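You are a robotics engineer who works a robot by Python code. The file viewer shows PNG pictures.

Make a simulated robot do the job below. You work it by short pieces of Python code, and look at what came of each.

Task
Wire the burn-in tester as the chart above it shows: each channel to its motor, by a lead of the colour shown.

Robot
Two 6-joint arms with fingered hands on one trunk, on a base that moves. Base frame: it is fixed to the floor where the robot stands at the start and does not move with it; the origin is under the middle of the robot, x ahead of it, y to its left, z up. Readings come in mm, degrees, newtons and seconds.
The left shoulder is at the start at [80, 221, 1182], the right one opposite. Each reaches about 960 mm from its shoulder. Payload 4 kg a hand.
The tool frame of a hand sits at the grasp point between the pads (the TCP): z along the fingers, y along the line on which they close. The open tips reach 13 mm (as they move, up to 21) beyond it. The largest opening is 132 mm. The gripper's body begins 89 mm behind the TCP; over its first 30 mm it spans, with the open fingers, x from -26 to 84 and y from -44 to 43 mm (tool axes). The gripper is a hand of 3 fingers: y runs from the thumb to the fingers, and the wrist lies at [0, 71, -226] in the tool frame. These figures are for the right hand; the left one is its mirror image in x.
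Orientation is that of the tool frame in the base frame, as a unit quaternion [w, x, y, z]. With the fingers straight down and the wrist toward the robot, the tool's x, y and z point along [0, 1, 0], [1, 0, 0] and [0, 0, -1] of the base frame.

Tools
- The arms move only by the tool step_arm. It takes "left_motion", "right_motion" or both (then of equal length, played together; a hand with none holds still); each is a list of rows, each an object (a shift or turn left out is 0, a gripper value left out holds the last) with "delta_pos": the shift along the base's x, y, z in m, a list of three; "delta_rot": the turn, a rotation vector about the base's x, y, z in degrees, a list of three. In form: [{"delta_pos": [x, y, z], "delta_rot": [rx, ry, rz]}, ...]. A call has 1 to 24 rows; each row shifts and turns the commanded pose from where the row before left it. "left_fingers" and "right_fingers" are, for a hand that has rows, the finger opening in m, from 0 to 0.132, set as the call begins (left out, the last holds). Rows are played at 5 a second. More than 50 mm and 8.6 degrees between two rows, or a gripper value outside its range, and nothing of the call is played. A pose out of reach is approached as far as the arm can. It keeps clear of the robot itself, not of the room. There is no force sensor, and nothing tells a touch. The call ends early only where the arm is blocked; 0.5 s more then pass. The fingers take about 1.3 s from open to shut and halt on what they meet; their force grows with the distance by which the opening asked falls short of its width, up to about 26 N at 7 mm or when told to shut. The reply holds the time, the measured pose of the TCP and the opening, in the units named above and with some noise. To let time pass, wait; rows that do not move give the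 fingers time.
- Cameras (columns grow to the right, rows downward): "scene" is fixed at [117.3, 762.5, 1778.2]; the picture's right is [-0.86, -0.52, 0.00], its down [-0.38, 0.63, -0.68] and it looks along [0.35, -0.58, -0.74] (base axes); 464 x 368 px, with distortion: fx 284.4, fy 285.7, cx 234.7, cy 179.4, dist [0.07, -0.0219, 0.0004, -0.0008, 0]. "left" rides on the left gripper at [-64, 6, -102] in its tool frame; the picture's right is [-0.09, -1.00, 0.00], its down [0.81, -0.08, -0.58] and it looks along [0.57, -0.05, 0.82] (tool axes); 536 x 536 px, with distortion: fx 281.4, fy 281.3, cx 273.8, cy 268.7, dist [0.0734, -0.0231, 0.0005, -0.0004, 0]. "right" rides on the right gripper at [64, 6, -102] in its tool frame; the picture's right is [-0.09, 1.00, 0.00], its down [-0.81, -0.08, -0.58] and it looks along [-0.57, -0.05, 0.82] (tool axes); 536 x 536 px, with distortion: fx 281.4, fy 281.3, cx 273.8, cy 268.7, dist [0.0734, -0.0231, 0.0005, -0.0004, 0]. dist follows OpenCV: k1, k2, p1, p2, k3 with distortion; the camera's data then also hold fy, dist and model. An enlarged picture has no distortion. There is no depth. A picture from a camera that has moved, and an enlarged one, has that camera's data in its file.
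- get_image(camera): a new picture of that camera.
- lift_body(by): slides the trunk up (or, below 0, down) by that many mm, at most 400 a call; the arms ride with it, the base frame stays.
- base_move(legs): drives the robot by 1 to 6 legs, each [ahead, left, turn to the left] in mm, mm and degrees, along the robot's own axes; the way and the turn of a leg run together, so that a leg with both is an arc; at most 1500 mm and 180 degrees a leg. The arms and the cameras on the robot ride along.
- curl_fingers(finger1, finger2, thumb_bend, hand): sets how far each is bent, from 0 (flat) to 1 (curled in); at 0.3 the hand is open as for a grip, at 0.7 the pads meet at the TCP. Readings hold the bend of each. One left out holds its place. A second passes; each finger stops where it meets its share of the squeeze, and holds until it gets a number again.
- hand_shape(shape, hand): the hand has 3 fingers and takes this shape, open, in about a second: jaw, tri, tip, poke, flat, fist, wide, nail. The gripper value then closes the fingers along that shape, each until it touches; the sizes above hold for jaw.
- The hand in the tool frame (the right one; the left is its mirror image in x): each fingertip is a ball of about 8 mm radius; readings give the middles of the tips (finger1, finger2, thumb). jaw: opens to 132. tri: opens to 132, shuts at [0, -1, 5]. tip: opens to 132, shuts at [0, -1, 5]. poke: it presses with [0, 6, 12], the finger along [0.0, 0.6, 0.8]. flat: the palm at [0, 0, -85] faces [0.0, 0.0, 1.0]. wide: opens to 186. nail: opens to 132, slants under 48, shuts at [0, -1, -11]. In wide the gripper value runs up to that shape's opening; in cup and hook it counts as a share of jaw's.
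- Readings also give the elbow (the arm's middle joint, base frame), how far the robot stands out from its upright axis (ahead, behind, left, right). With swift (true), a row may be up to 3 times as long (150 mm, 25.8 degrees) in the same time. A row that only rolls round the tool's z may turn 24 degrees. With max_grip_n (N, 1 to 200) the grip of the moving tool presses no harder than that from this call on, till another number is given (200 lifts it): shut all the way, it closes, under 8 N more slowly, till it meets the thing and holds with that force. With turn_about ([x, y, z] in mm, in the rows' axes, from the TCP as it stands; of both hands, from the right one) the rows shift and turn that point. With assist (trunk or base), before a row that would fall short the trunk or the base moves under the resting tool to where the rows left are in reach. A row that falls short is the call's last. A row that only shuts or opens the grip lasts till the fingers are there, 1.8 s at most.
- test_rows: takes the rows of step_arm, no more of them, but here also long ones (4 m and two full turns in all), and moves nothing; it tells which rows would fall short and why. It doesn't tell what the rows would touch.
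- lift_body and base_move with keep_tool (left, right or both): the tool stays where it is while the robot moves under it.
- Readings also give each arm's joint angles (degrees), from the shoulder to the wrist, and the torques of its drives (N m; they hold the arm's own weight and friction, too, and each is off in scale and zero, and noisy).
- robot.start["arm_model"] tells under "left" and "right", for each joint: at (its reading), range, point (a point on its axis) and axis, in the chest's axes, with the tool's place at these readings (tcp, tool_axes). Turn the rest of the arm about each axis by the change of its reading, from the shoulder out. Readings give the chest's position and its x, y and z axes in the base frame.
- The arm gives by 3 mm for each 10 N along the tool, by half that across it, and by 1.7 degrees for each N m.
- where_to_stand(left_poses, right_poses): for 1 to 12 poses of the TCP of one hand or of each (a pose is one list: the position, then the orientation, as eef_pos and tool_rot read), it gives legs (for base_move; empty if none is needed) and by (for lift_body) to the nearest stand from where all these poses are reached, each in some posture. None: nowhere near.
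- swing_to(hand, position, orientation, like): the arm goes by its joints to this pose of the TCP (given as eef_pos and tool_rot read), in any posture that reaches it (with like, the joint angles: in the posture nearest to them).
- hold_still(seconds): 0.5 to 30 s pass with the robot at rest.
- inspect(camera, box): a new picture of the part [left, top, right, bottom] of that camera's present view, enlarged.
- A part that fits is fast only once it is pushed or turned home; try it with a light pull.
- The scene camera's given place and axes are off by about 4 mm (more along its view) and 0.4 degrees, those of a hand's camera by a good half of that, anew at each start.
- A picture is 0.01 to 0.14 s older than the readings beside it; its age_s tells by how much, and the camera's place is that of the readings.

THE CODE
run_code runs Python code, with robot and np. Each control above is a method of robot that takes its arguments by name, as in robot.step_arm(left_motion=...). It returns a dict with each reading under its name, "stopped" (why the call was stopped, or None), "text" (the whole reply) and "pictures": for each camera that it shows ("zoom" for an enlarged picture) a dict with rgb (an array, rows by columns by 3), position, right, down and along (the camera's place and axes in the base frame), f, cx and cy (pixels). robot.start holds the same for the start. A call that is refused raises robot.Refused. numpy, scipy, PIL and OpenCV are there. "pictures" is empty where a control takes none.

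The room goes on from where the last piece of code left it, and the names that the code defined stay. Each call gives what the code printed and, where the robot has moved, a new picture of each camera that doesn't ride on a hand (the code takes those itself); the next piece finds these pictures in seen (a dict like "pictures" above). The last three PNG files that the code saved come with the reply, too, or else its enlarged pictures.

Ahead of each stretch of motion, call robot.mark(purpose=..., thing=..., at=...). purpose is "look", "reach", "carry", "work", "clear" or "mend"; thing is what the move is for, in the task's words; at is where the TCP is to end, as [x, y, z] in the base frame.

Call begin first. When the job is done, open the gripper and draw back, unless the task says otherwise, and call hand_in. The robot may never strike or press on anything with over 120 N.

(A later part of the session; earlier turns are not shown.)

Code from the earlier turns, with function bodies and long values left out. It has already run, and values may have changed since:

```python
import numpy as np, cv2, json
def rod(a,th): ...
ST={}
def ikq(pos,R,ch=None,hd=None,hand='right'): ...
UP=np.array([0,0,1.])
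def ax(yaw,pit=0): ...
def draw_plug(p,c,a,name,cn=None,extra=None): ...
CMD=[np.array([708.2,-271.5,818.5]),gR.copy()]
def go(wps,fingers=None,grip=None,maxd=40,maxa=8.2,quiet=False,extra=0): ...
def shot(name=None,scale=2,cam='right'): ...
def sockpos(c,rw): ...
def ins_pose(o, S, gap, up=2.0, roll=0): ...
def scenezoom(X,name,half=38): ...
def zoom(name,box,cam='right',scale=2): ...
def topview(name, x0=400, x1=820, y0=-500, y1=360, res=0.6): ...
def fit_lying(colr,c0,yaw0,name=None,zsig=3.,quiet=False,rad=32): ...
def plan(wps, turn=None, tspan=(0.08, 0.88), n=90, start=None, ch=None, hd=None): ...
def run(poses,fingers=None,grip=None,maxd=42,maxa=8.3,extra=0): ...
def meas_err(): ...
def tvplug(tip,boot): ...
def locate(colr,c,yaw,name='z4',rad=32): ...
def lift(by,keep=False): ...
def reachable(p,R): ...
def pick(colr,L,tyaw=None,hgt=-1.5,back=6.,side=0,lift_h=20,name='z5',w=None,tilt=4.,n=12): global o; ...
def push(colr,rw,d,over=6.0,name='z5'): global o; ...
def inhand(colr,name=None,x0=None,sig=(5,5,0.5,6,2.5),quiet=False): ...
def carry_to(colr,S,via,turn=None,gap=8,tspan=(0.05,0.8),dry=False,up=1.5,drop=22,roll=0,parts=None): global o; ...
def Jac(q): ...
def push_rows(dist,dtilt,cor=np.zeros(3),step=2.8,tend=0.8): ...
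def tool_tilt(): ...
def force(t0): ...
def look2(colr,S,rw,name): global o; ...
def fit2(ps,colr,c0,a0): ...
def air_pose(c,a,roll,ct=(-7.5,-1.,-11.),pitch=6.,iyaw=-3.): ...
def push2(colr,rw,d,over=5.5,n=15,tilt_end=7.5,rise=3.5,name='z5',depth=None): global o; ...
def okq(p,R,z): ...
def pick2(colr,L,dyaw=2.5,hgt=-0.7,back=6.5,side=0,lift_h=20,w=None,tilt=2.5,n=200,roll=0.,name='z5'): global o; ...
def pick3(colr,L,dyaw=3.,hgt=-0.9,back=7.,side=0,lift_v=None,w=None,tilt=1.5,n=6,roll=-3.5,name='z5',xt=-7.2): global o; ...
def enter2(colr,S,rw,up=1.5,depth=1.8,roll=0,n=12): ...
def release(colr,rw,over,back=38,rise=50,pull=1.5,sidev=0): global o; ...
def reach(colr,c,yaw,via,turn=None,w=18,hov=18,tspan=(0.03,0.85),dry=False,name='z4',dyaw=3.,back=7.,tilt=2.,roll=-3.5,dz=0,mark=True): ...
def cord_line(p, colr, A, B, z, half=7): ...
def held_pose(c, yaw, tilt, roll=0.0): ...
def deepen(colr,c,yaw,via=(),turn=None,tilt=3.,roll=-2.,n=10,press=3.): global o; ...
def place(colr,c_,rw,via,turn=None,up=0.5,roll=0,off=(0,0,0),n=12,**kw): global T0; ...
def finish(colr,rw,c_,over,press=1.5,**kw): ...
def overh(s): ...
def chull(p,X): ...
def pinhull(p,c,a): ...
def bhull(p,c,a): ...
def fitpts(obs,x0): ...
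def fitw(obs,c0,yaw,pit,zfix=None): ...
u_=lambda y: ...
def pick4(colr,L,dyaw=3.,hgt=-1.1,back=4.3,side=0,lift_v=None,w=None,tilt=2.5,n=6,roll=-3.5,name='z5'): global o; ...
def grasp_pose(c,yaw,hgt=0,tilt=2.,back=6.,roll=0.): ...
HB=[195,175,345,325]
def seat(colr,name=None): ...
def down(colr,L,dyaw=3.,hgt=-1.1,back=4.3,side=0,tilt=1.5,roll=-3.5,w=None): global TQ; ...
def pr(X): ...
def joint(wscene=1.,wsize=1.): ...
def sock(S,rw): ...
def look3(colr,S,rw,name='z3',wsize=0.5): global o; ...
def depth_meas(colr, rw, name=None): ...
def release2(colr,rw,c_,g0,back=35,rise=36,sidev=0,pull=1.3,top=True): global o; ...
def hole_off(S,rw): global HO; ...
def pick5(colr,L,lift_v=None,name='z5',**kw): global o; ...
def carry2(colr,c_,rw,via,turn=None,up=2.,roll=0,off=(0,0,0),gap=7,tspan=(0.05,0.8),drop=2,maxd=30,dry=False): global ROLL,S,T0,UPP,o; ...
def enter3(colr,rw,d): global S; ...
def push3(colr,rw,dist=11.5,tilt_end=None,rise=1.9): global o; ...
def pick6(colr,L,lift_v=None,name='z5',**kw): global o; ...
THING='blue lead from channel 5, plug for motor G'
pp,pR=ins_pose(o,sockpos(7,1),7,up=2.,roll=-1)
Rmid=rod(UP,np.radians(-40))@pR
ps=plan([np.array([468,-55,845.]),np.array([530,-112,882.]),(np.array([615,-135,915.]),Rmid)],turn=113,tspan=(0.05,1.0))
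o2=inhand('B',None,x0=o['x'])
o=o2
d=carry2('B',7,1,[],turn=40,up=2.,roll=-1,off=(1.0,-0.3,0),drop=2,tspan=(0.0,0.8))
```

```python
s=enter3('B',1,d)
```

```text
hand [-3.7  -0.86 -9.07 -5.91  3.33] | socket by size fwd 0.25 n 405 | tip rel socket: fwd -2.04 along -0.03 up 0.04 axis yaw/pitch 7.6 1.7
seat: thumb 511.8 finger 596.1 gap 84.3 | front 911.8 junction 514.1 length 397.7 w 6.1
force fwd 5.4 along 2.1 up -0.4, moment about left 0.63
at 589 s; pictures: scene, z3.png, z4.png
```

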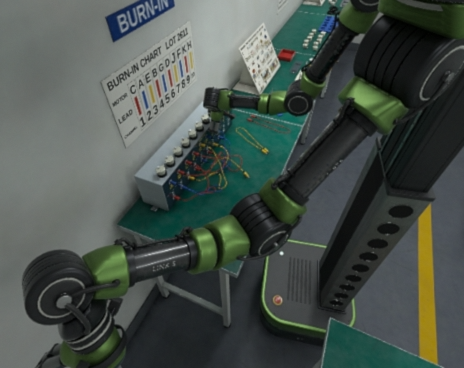

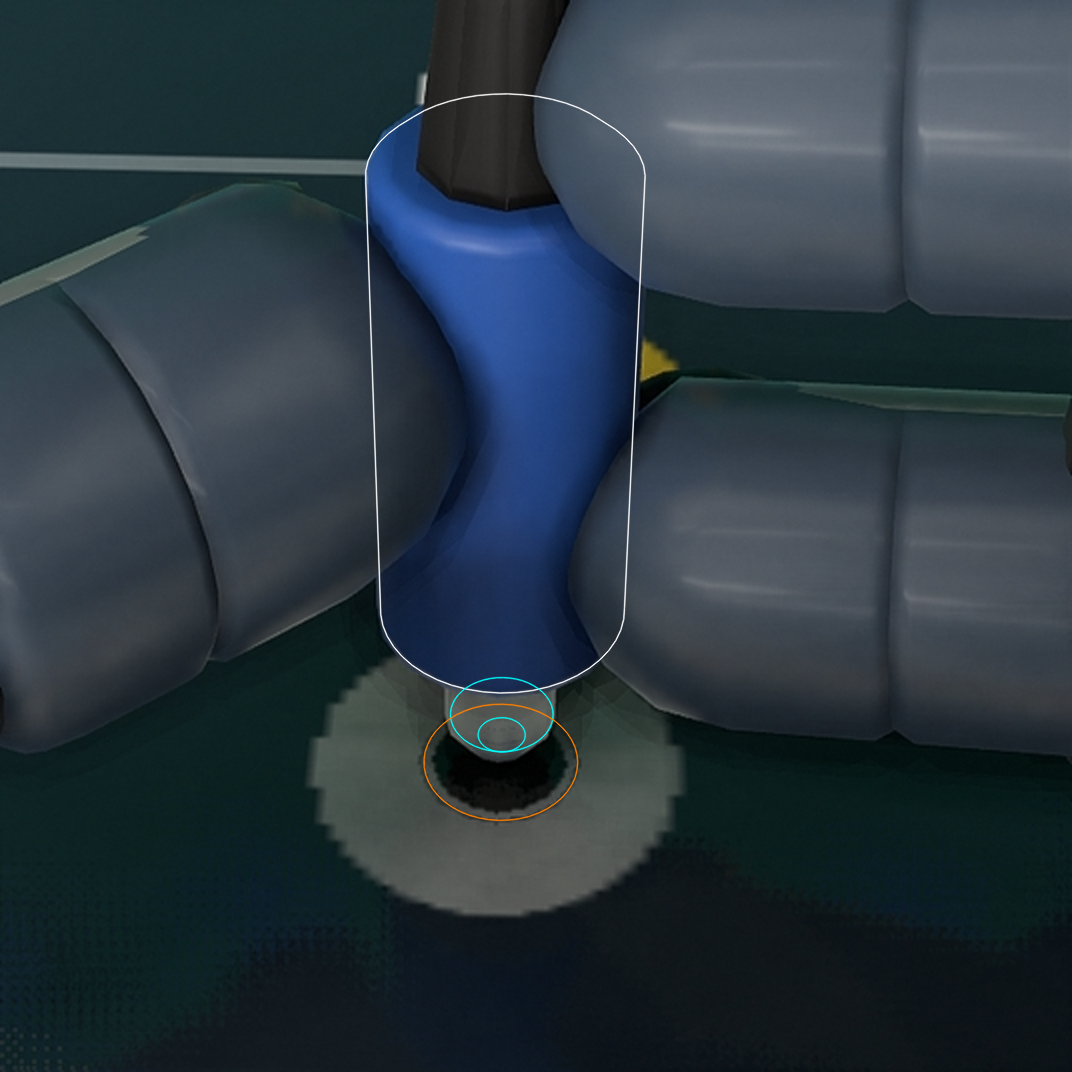

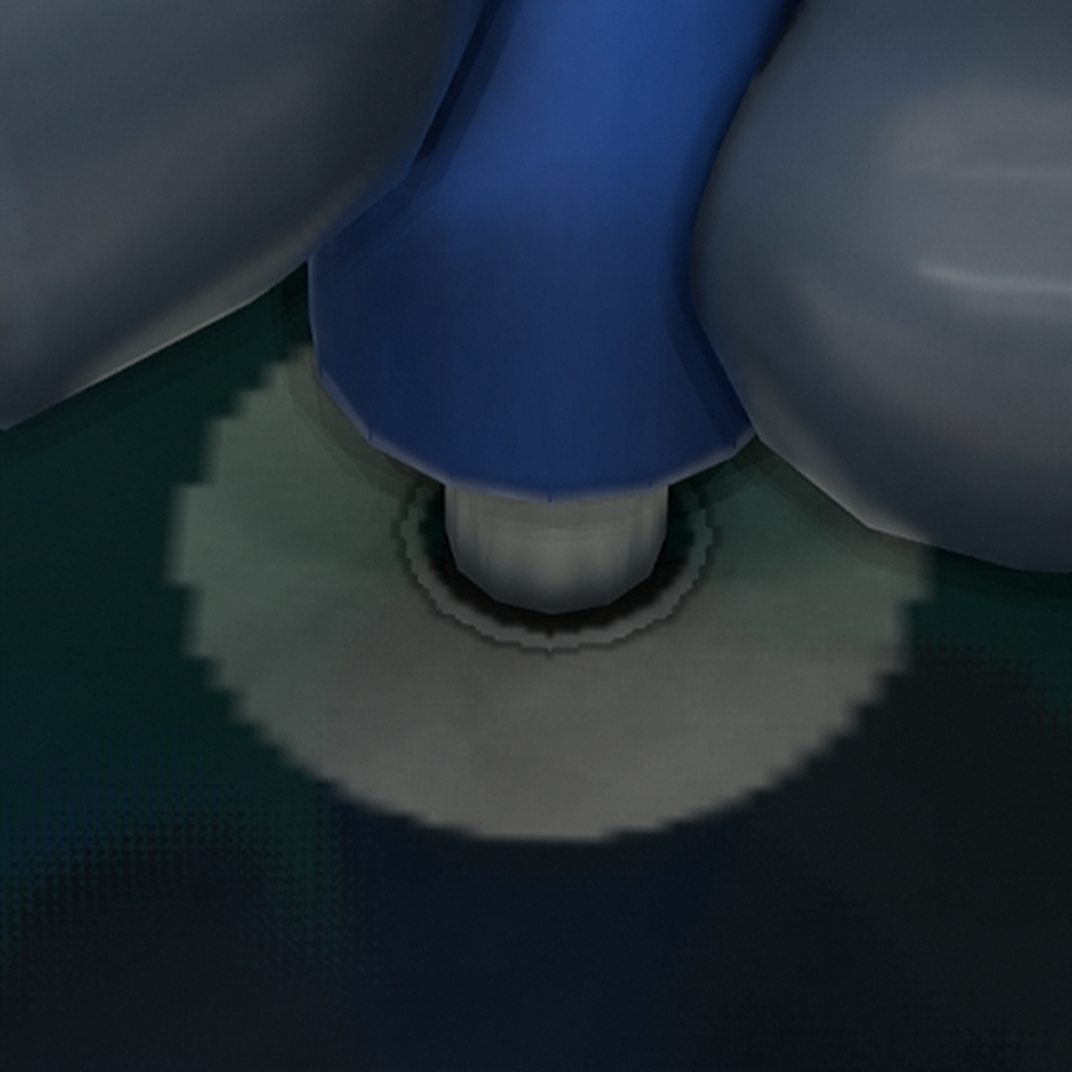

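```python
print(tool_tilt());g=push3('B',1,dist=12.5)
```

```text
4.9973069406809145
lag 7.6
force fwd 18.8 along -0.4 up 0.5, moment about left 1.40
seat: thumb 506.2 finger 593.9 gap 87.7 | front 898.1 junction 509.9 length 388.2 w 6.2
in hand [-3.09 -0.8  -8.89 -5.22  4.39] tip [-24.94  -2.8   -7.21] inl 0.74 n 114
gap 0.55 (edge -0.10, contrast 5.15)
at 591 s; pictures: scene, z5.png
```

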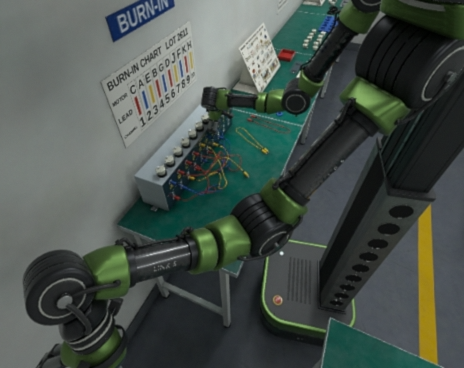

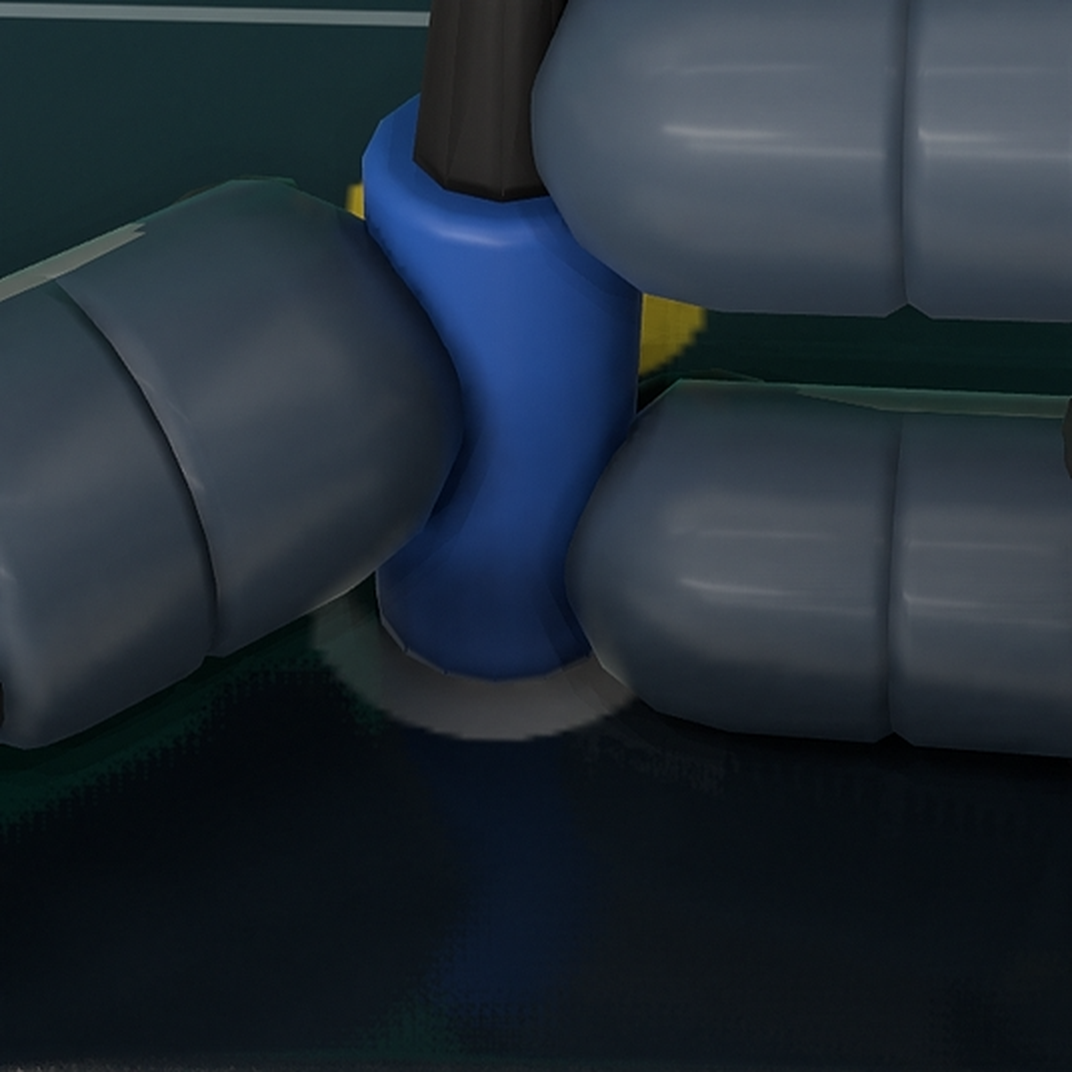

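```python
release2('B',1,7,g,back=38,rise=38,sidev=8,pull=0.8);shot('r1')
```

```text
force fwd -1.1 along 2.3 up 5.5, moment about left -0.30
gap 0.45 (edge 0.05, contrast 5.58)
t 593.9 cmd [ 730.09 -134.88  965.28] meas-cmd [-0.79  0.28  1.72] [-0.02 -0.62  0.47] w 19.8
at 594 s; pictures: scene, z5.png, top.png, r1.png
```

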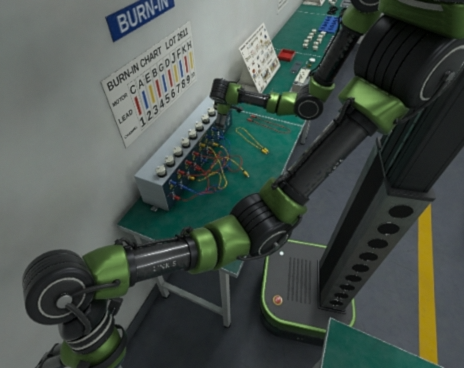

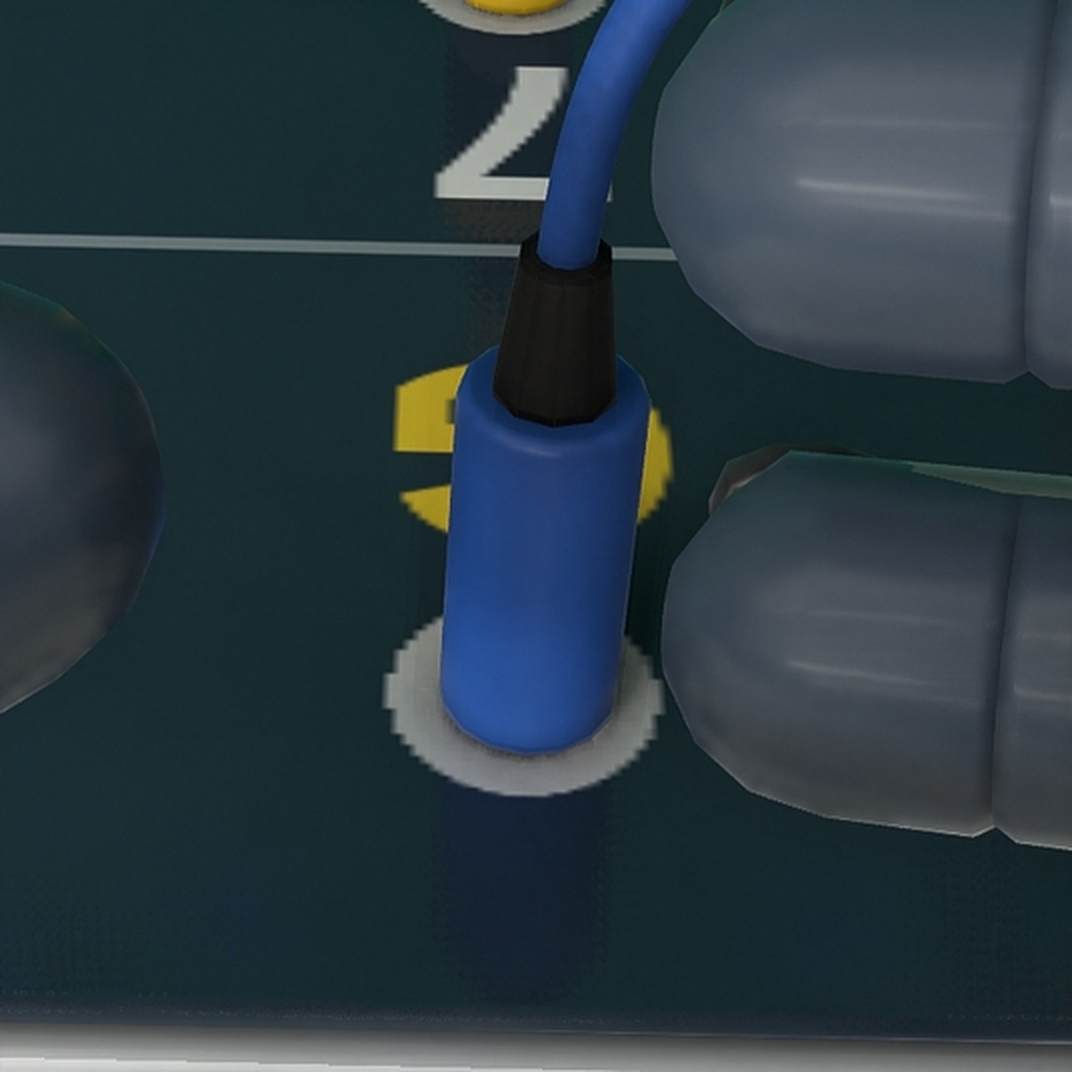

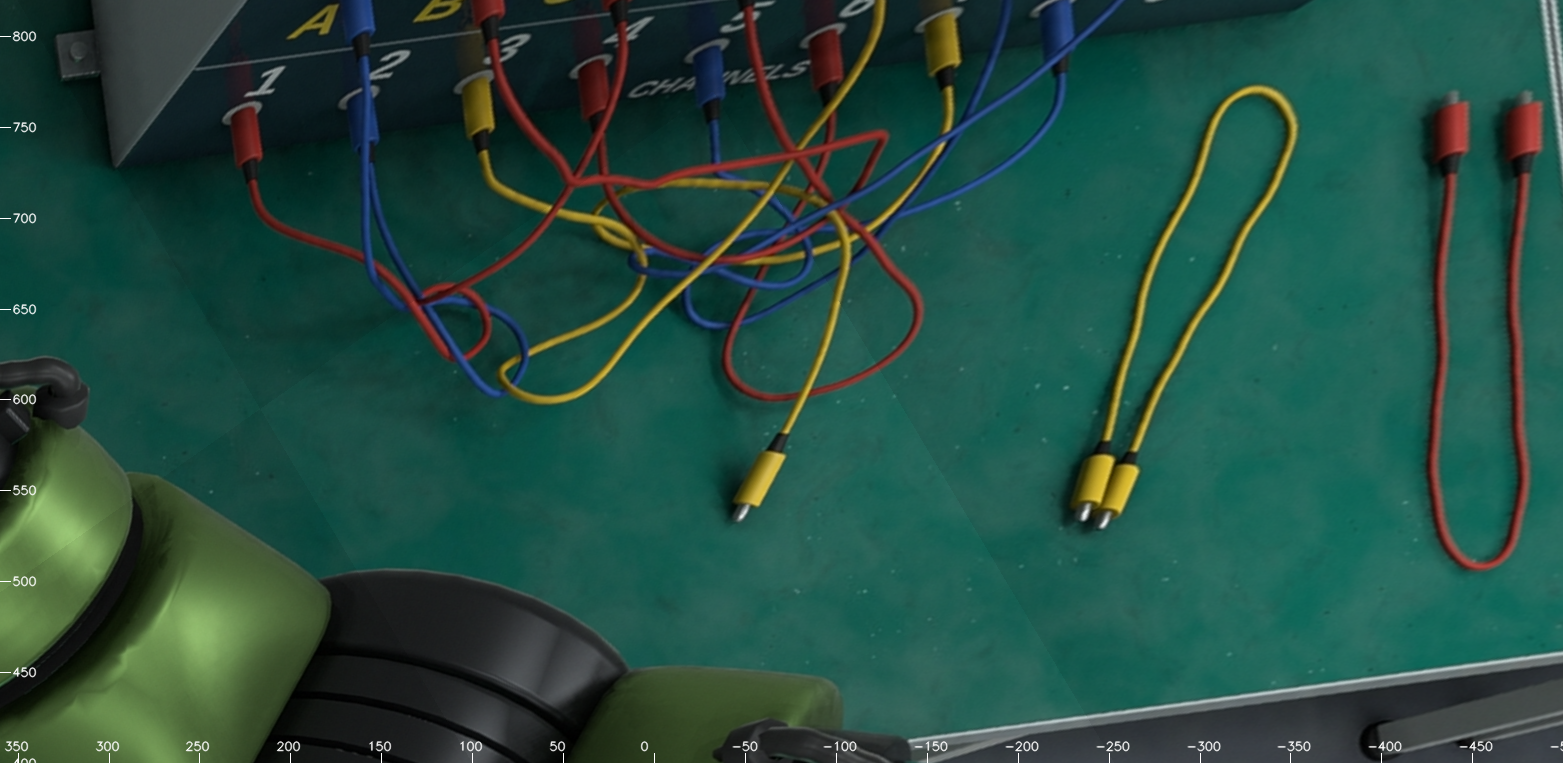

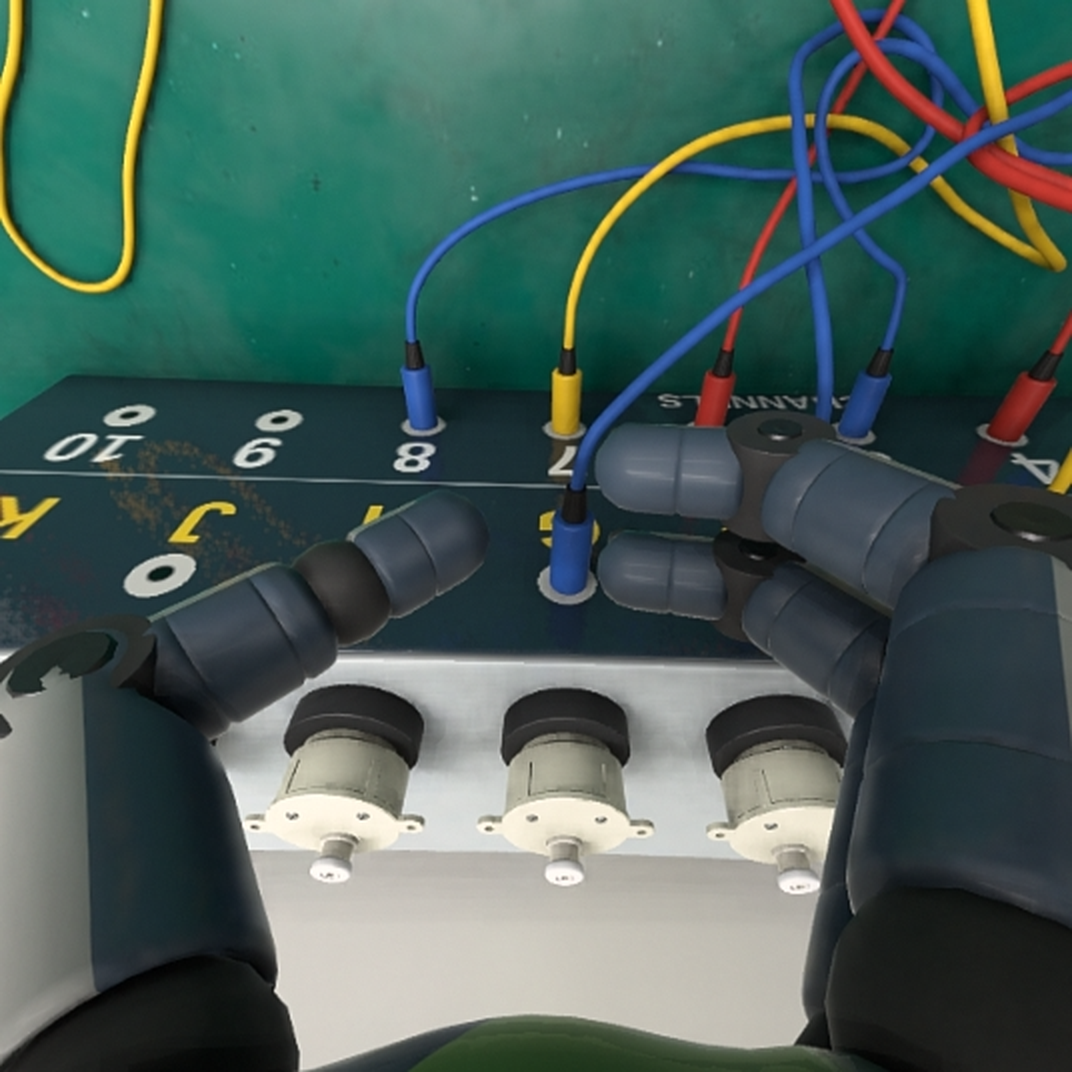

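```python
THING='yellow lead, plug for channel 10'
c,yaw=tvplug((1101,528),(1131,452));c1,yaw1=tvplug((1082,521),(1106,441));print(c,yaw,c1,yaw1)
c=c+np.array([0,4,0]);c1=c1+np.array([0,4,0])
ps=reach('Y',c,yaw,[np.array([640,-230,960.]),np.array([550,-258,925.])],turn=-208,dyaw=3.,tilt=2.,back=-36.,tspan=(0.03,0.97),w=16,hov=20,dz=-85,dry=True)
```

```text
[ 550.03 -253.62  805.5 ] 158.4590240814616 [ 554.97 -241.56  805.5 ] 163.30075576600632
plan: turn -212, margin 5 jump 3, most lean 26, end off 0.0, clearance 25, lowest 904 [ 53. -16. 100.  42. -96.  77.]
at 594 s; pictures: none, as the robot has not moved
```

```python
robot.mark(purpose='reach',thing=THING,at=grasp_pose(c,yaw+3,0,2,4,roll=-3.5)[0].tolist())
L=reach('Y',c,yaw+2,[np.array([640,-230,960.]),np.array([550,-258,925.])],turn=-208,dyaw=3.,tilt=2.,back=-35.,tspan=(0.03,0.97),w=16,hov=20,dz=-85,mark=False);shot('r1')
LA=locate('Y',c1,yaw1,'z3')
```

```text
plan: turn -210, margin 5 jump 3, most lean 26, end off 0.0, clearance 25, lowest 904 [ 53. -16.  99.  41. -98.  75.]
t 600.4 rows 27 cmd [ 516.26 -239.37  902.2 ] meas-cmd [0.64 1.17 1.7 ] [0.38 0.76 0.5 ] w 16.1 [ 53. -15. 100.  41. -99.  76.]
lift: chest [  1.    0.6 -84.9] tcp [ -1.6  -1.7 -85.3]
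err [-1.04  0.39  1.49]
lying [ 550.12 -250.17  804.  ] yaw 156.4 dr 0.28 inl 0.56 n 260 in tool [35.97  1.52 11.89]
[-1.04  0.39  1.49]
lying [ 555.46 -237.42  804.  ] yaw 162.5 dr 0.26 inl 0.56 n 276 in tool [ 37.48 -12.2   12.67]
at 602 s; pictures: scene, z4.png, r1.png, z3.png
```

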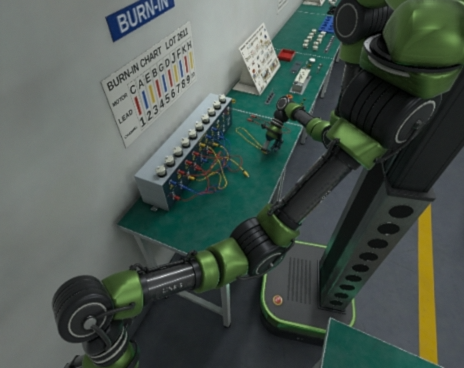

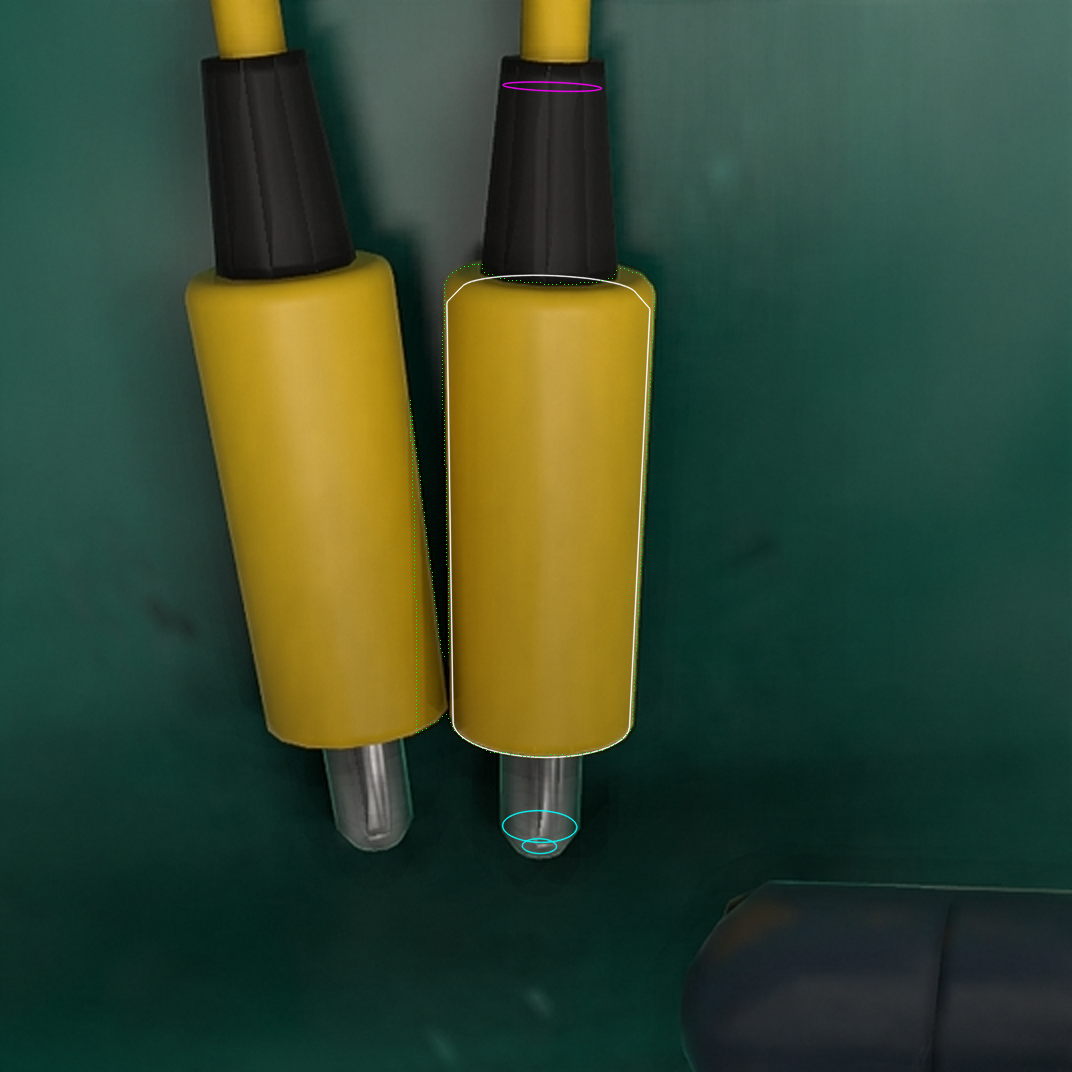

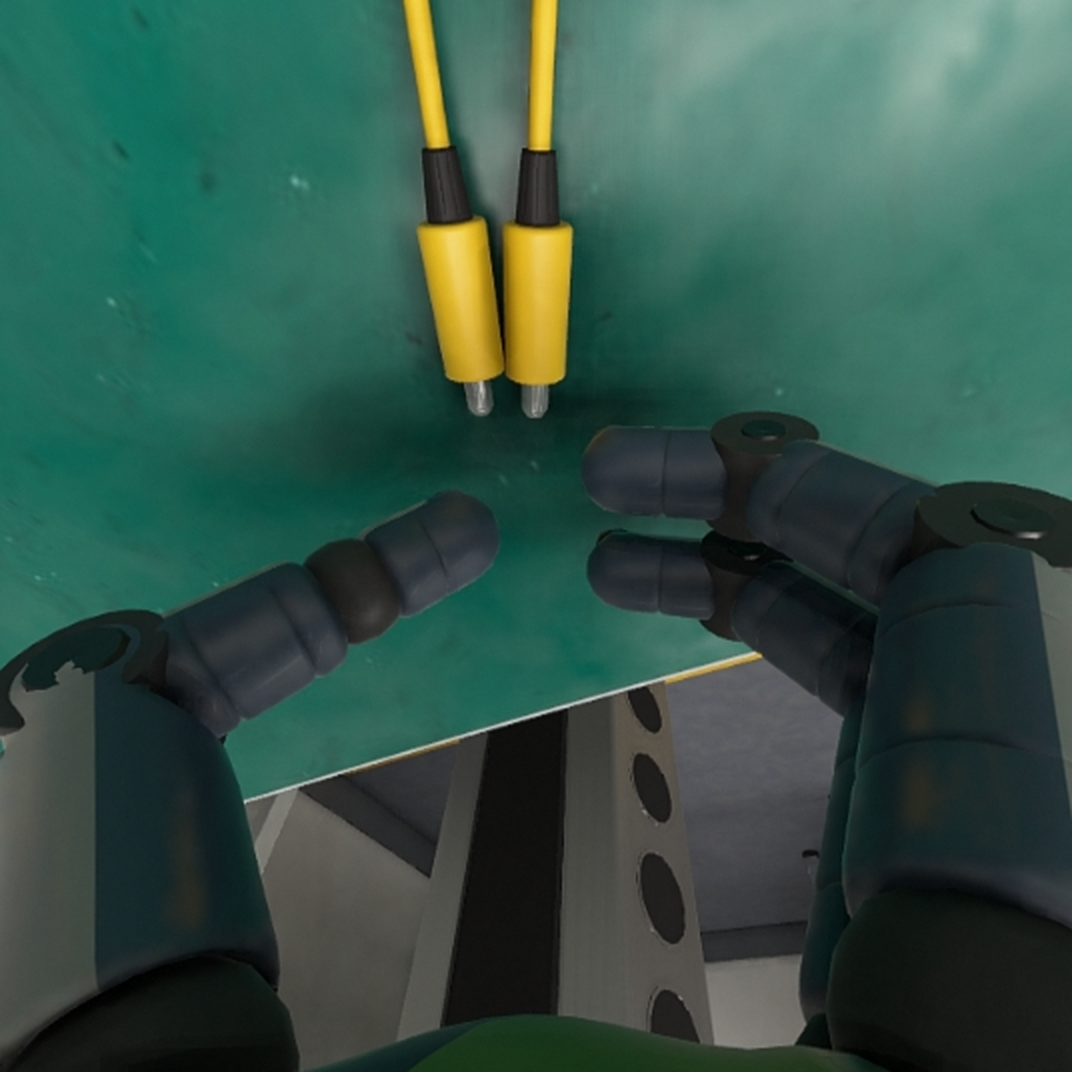

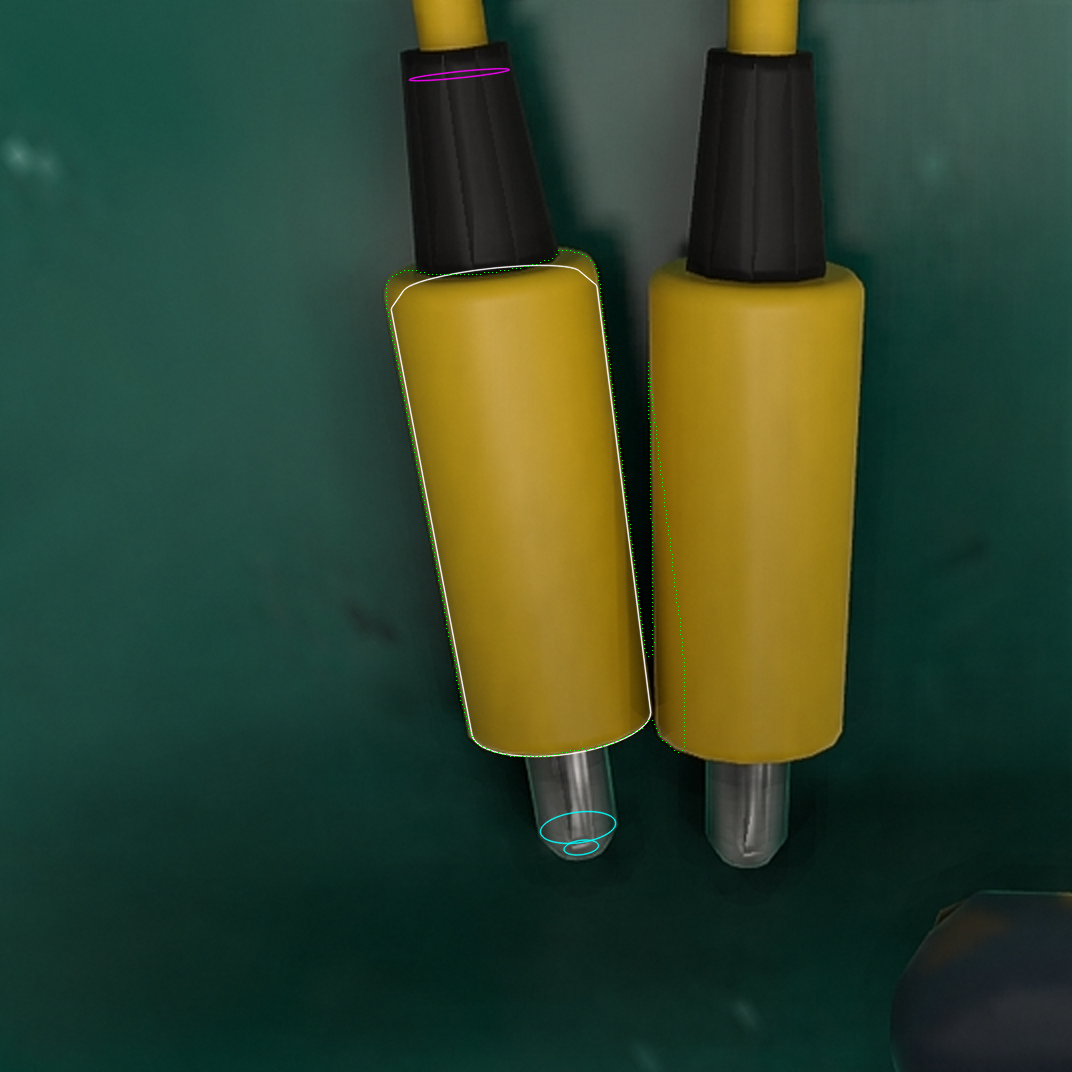

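```python
cY=L['c'].copy();cY[2]=805.5;yY=L['yaw'];aT=ax(yY);nT=np.cross(UP,aT)
gp,gR=grasp_pose(cY,yY+3,2.0,2,0,roll=-3.5)
print(ST['right_fingertips'],ikq(gp,gR).round(0))
go([(gp+aT*37+nT*4.8+UP*6,gR),(gp+aT*35+nT*4.8,gR),(gp+aT*31+nT*4.6,gR),(gp+aT*20+nT*0.8,gR),(gp+aT*8+nT*0.4,gR)],maxd=5,quiet=True)
e=meas_err();print(e);L=fit_lying('Y',cY-UP*e[2],yY,'z3',zsig=0.25);shot('r1')
```

```text
[[11.4, 15.6, -11.1], [-12.1, 15.5, -10.8], [0.2, -16.8, -11.4]] [ 52. -11.  92.  42. -93.  78.]
[0.44 0.83 0.19]
lying [ 568.11 -248.29  805.31] yaw -161.4 dr 0.07 inl 0.07 n 38 in tool [24.27 -8.21 -6.47]
at 604 s; pictures: scene, z3.png, r1.png
```

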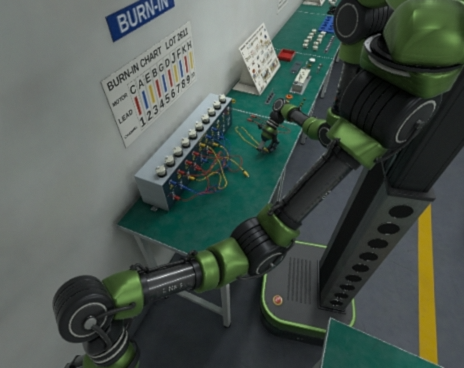

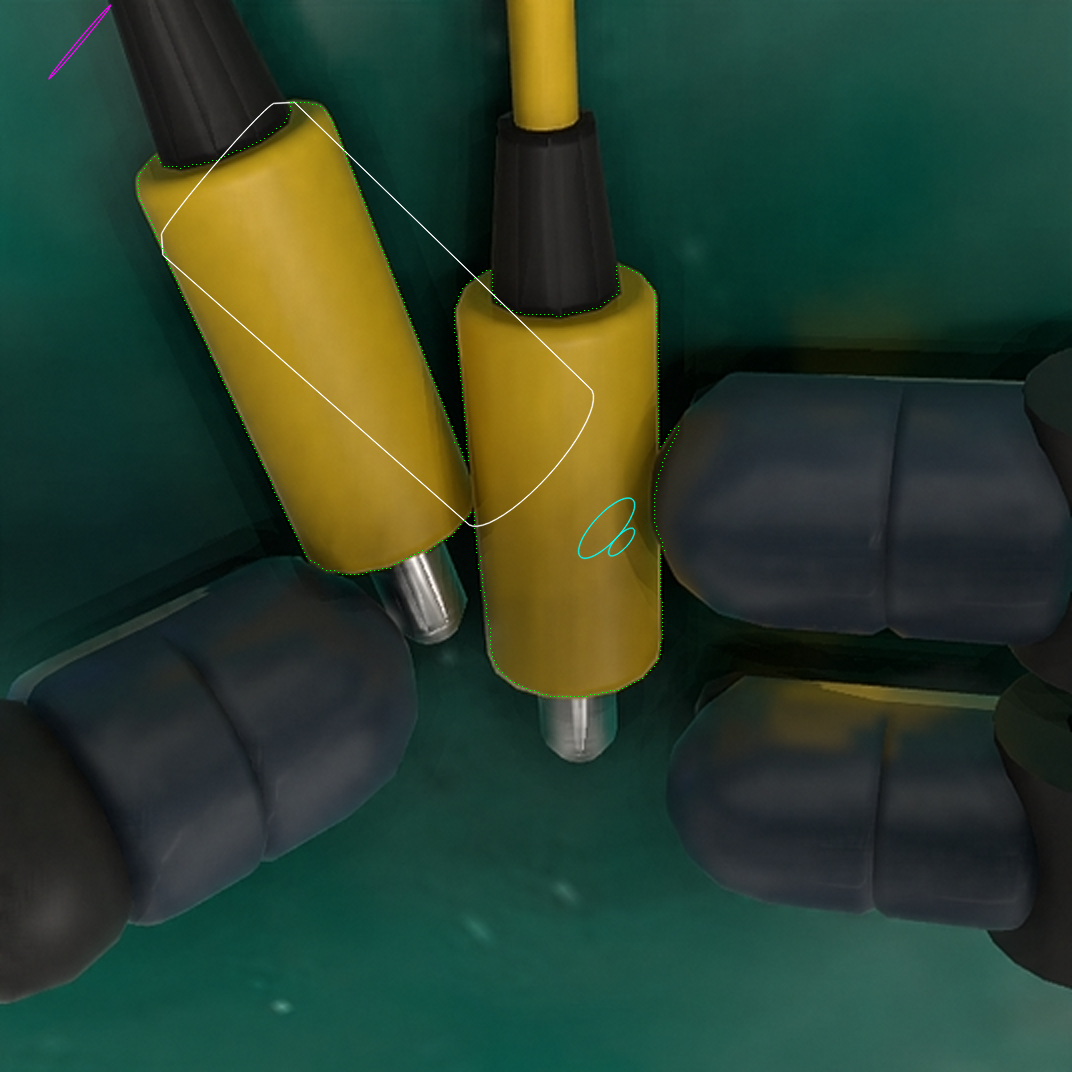

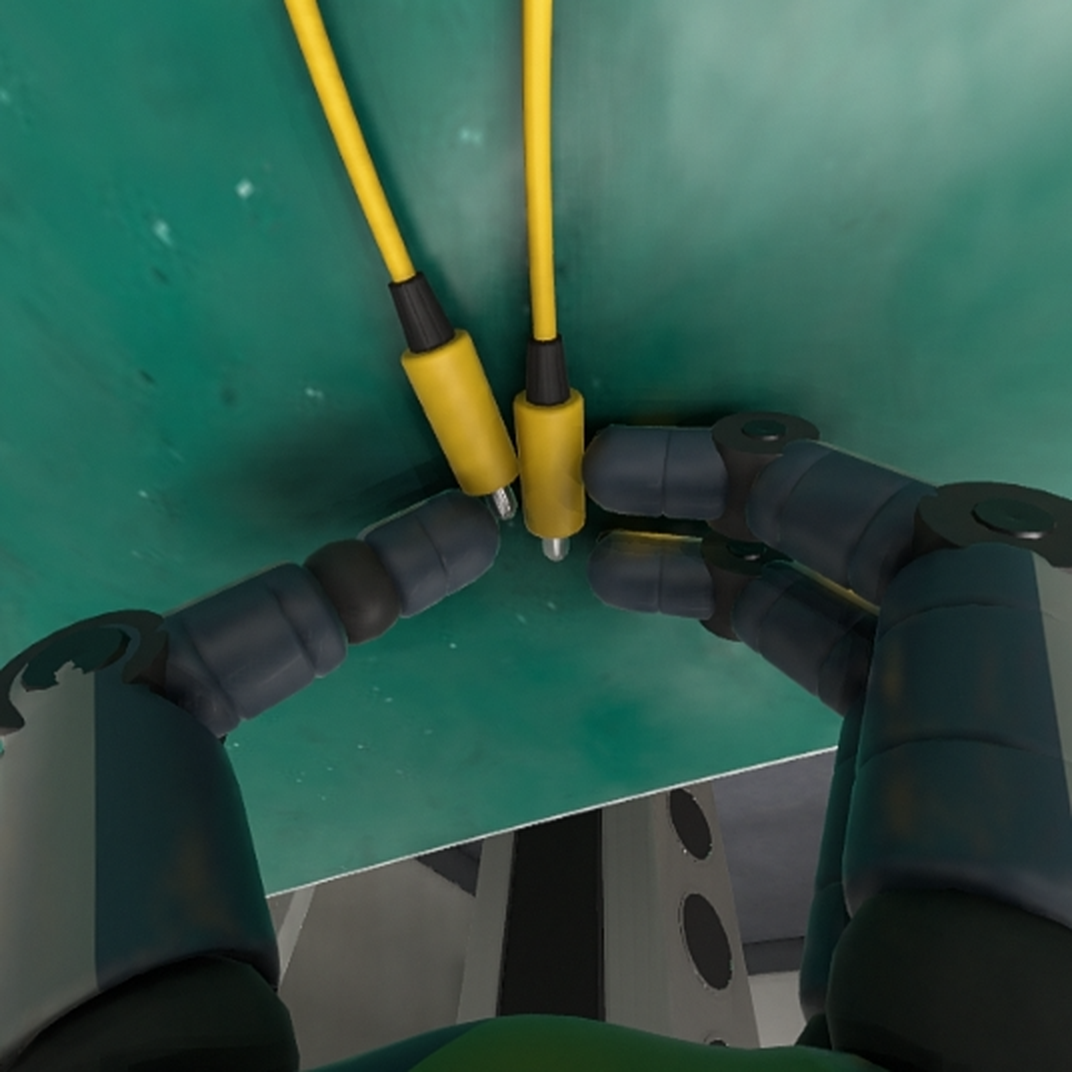

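```python
p0=CMD[0].copy()
go([(p0+nT*3.5-aT*3,gR),(p0+nT*3.5-aT*24,gR)],fingers=24,grip=200,maxd=5,quiet=True)
e=meas_err();print(e);zoom('z3',HB);shot('r1')
```

```text
[-0.2   1.3  -0.14]
at 606 s; pictures: scene, z3.png, r1.png
```

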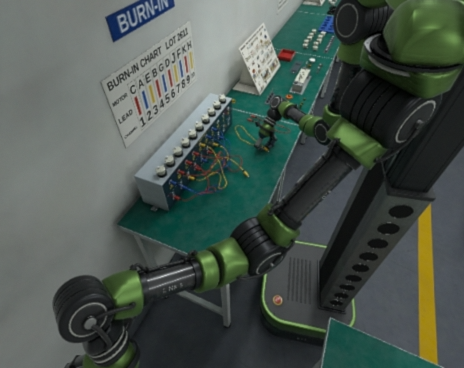

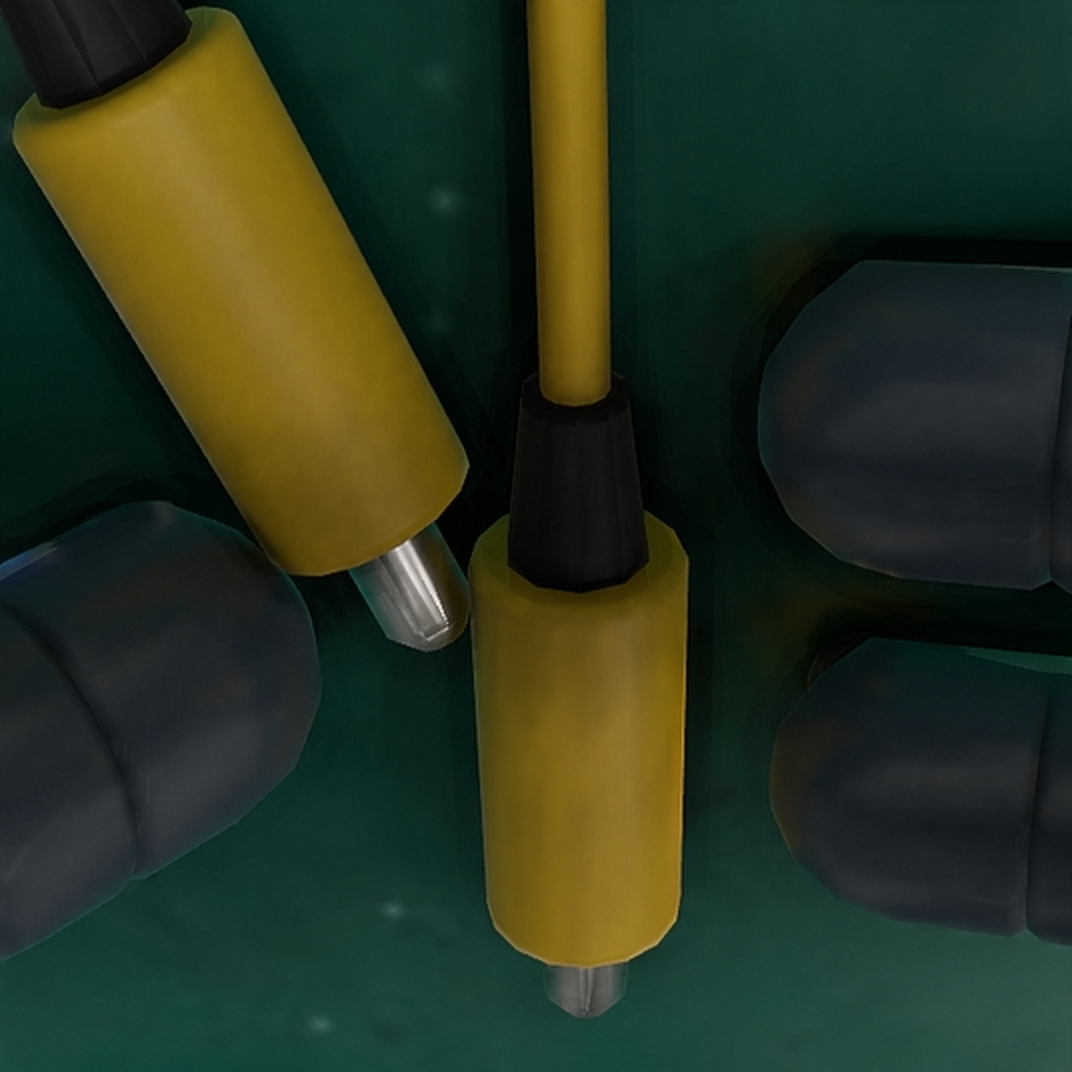

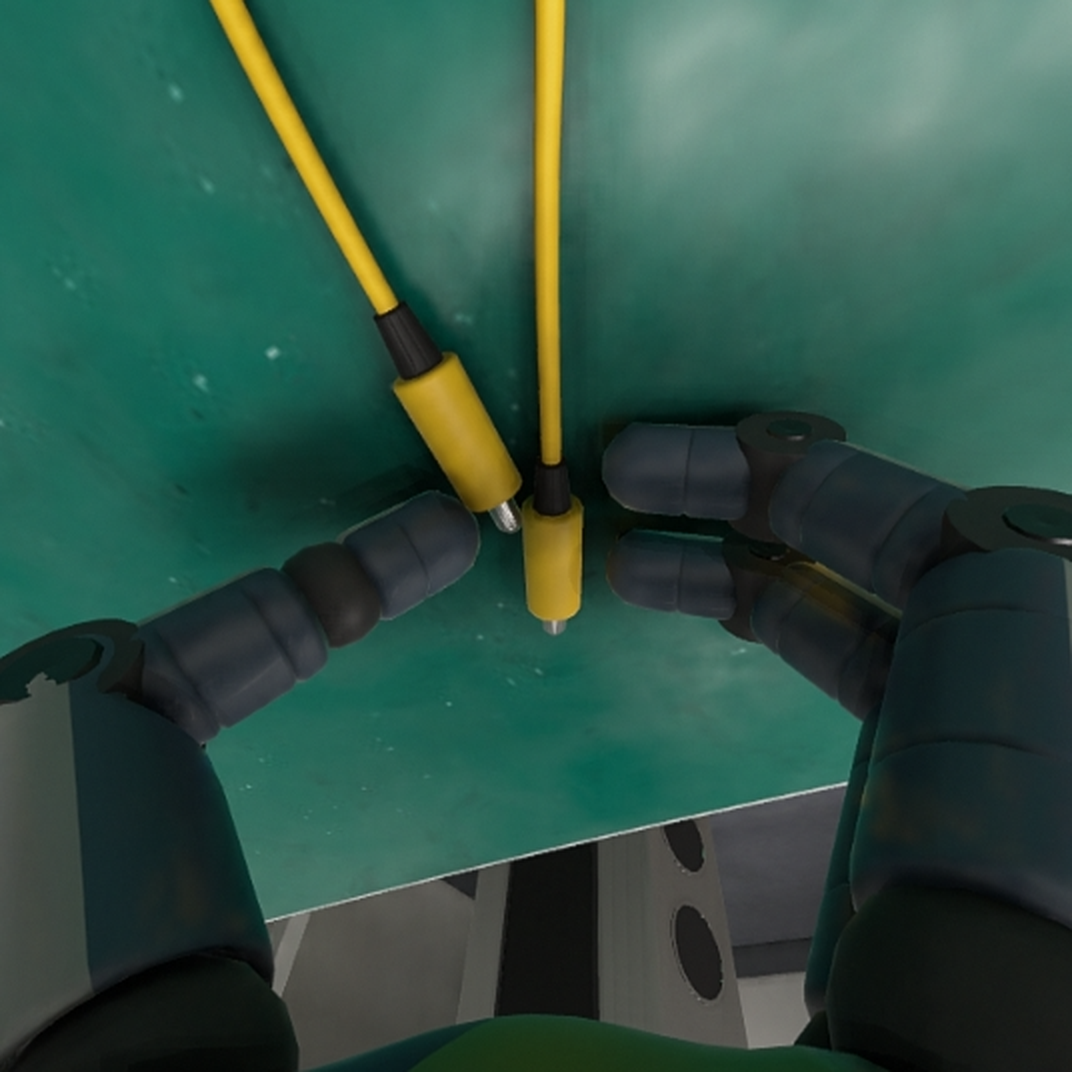

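```python
p0=CMD[0].copy()
go([(p0+nT*2.2+aT*8.5,gR)],fingers=17,grip=200,maxd=4.5,quiet=True)
e=meas_err();print(e);zoom('z3',HB)
p=zoom(None,HB)
for ct in ([-3.8,-0.3,-7],):
    cc=CMD[0]+CMD[1]@np.array(ct);cc[2]=805.5-e[2];draw_plug(p,cc,ax(yY),'z3')
```

```text
[-0.34  0.37  1.32]
at 607 s; pictures: scene, z3.png
```

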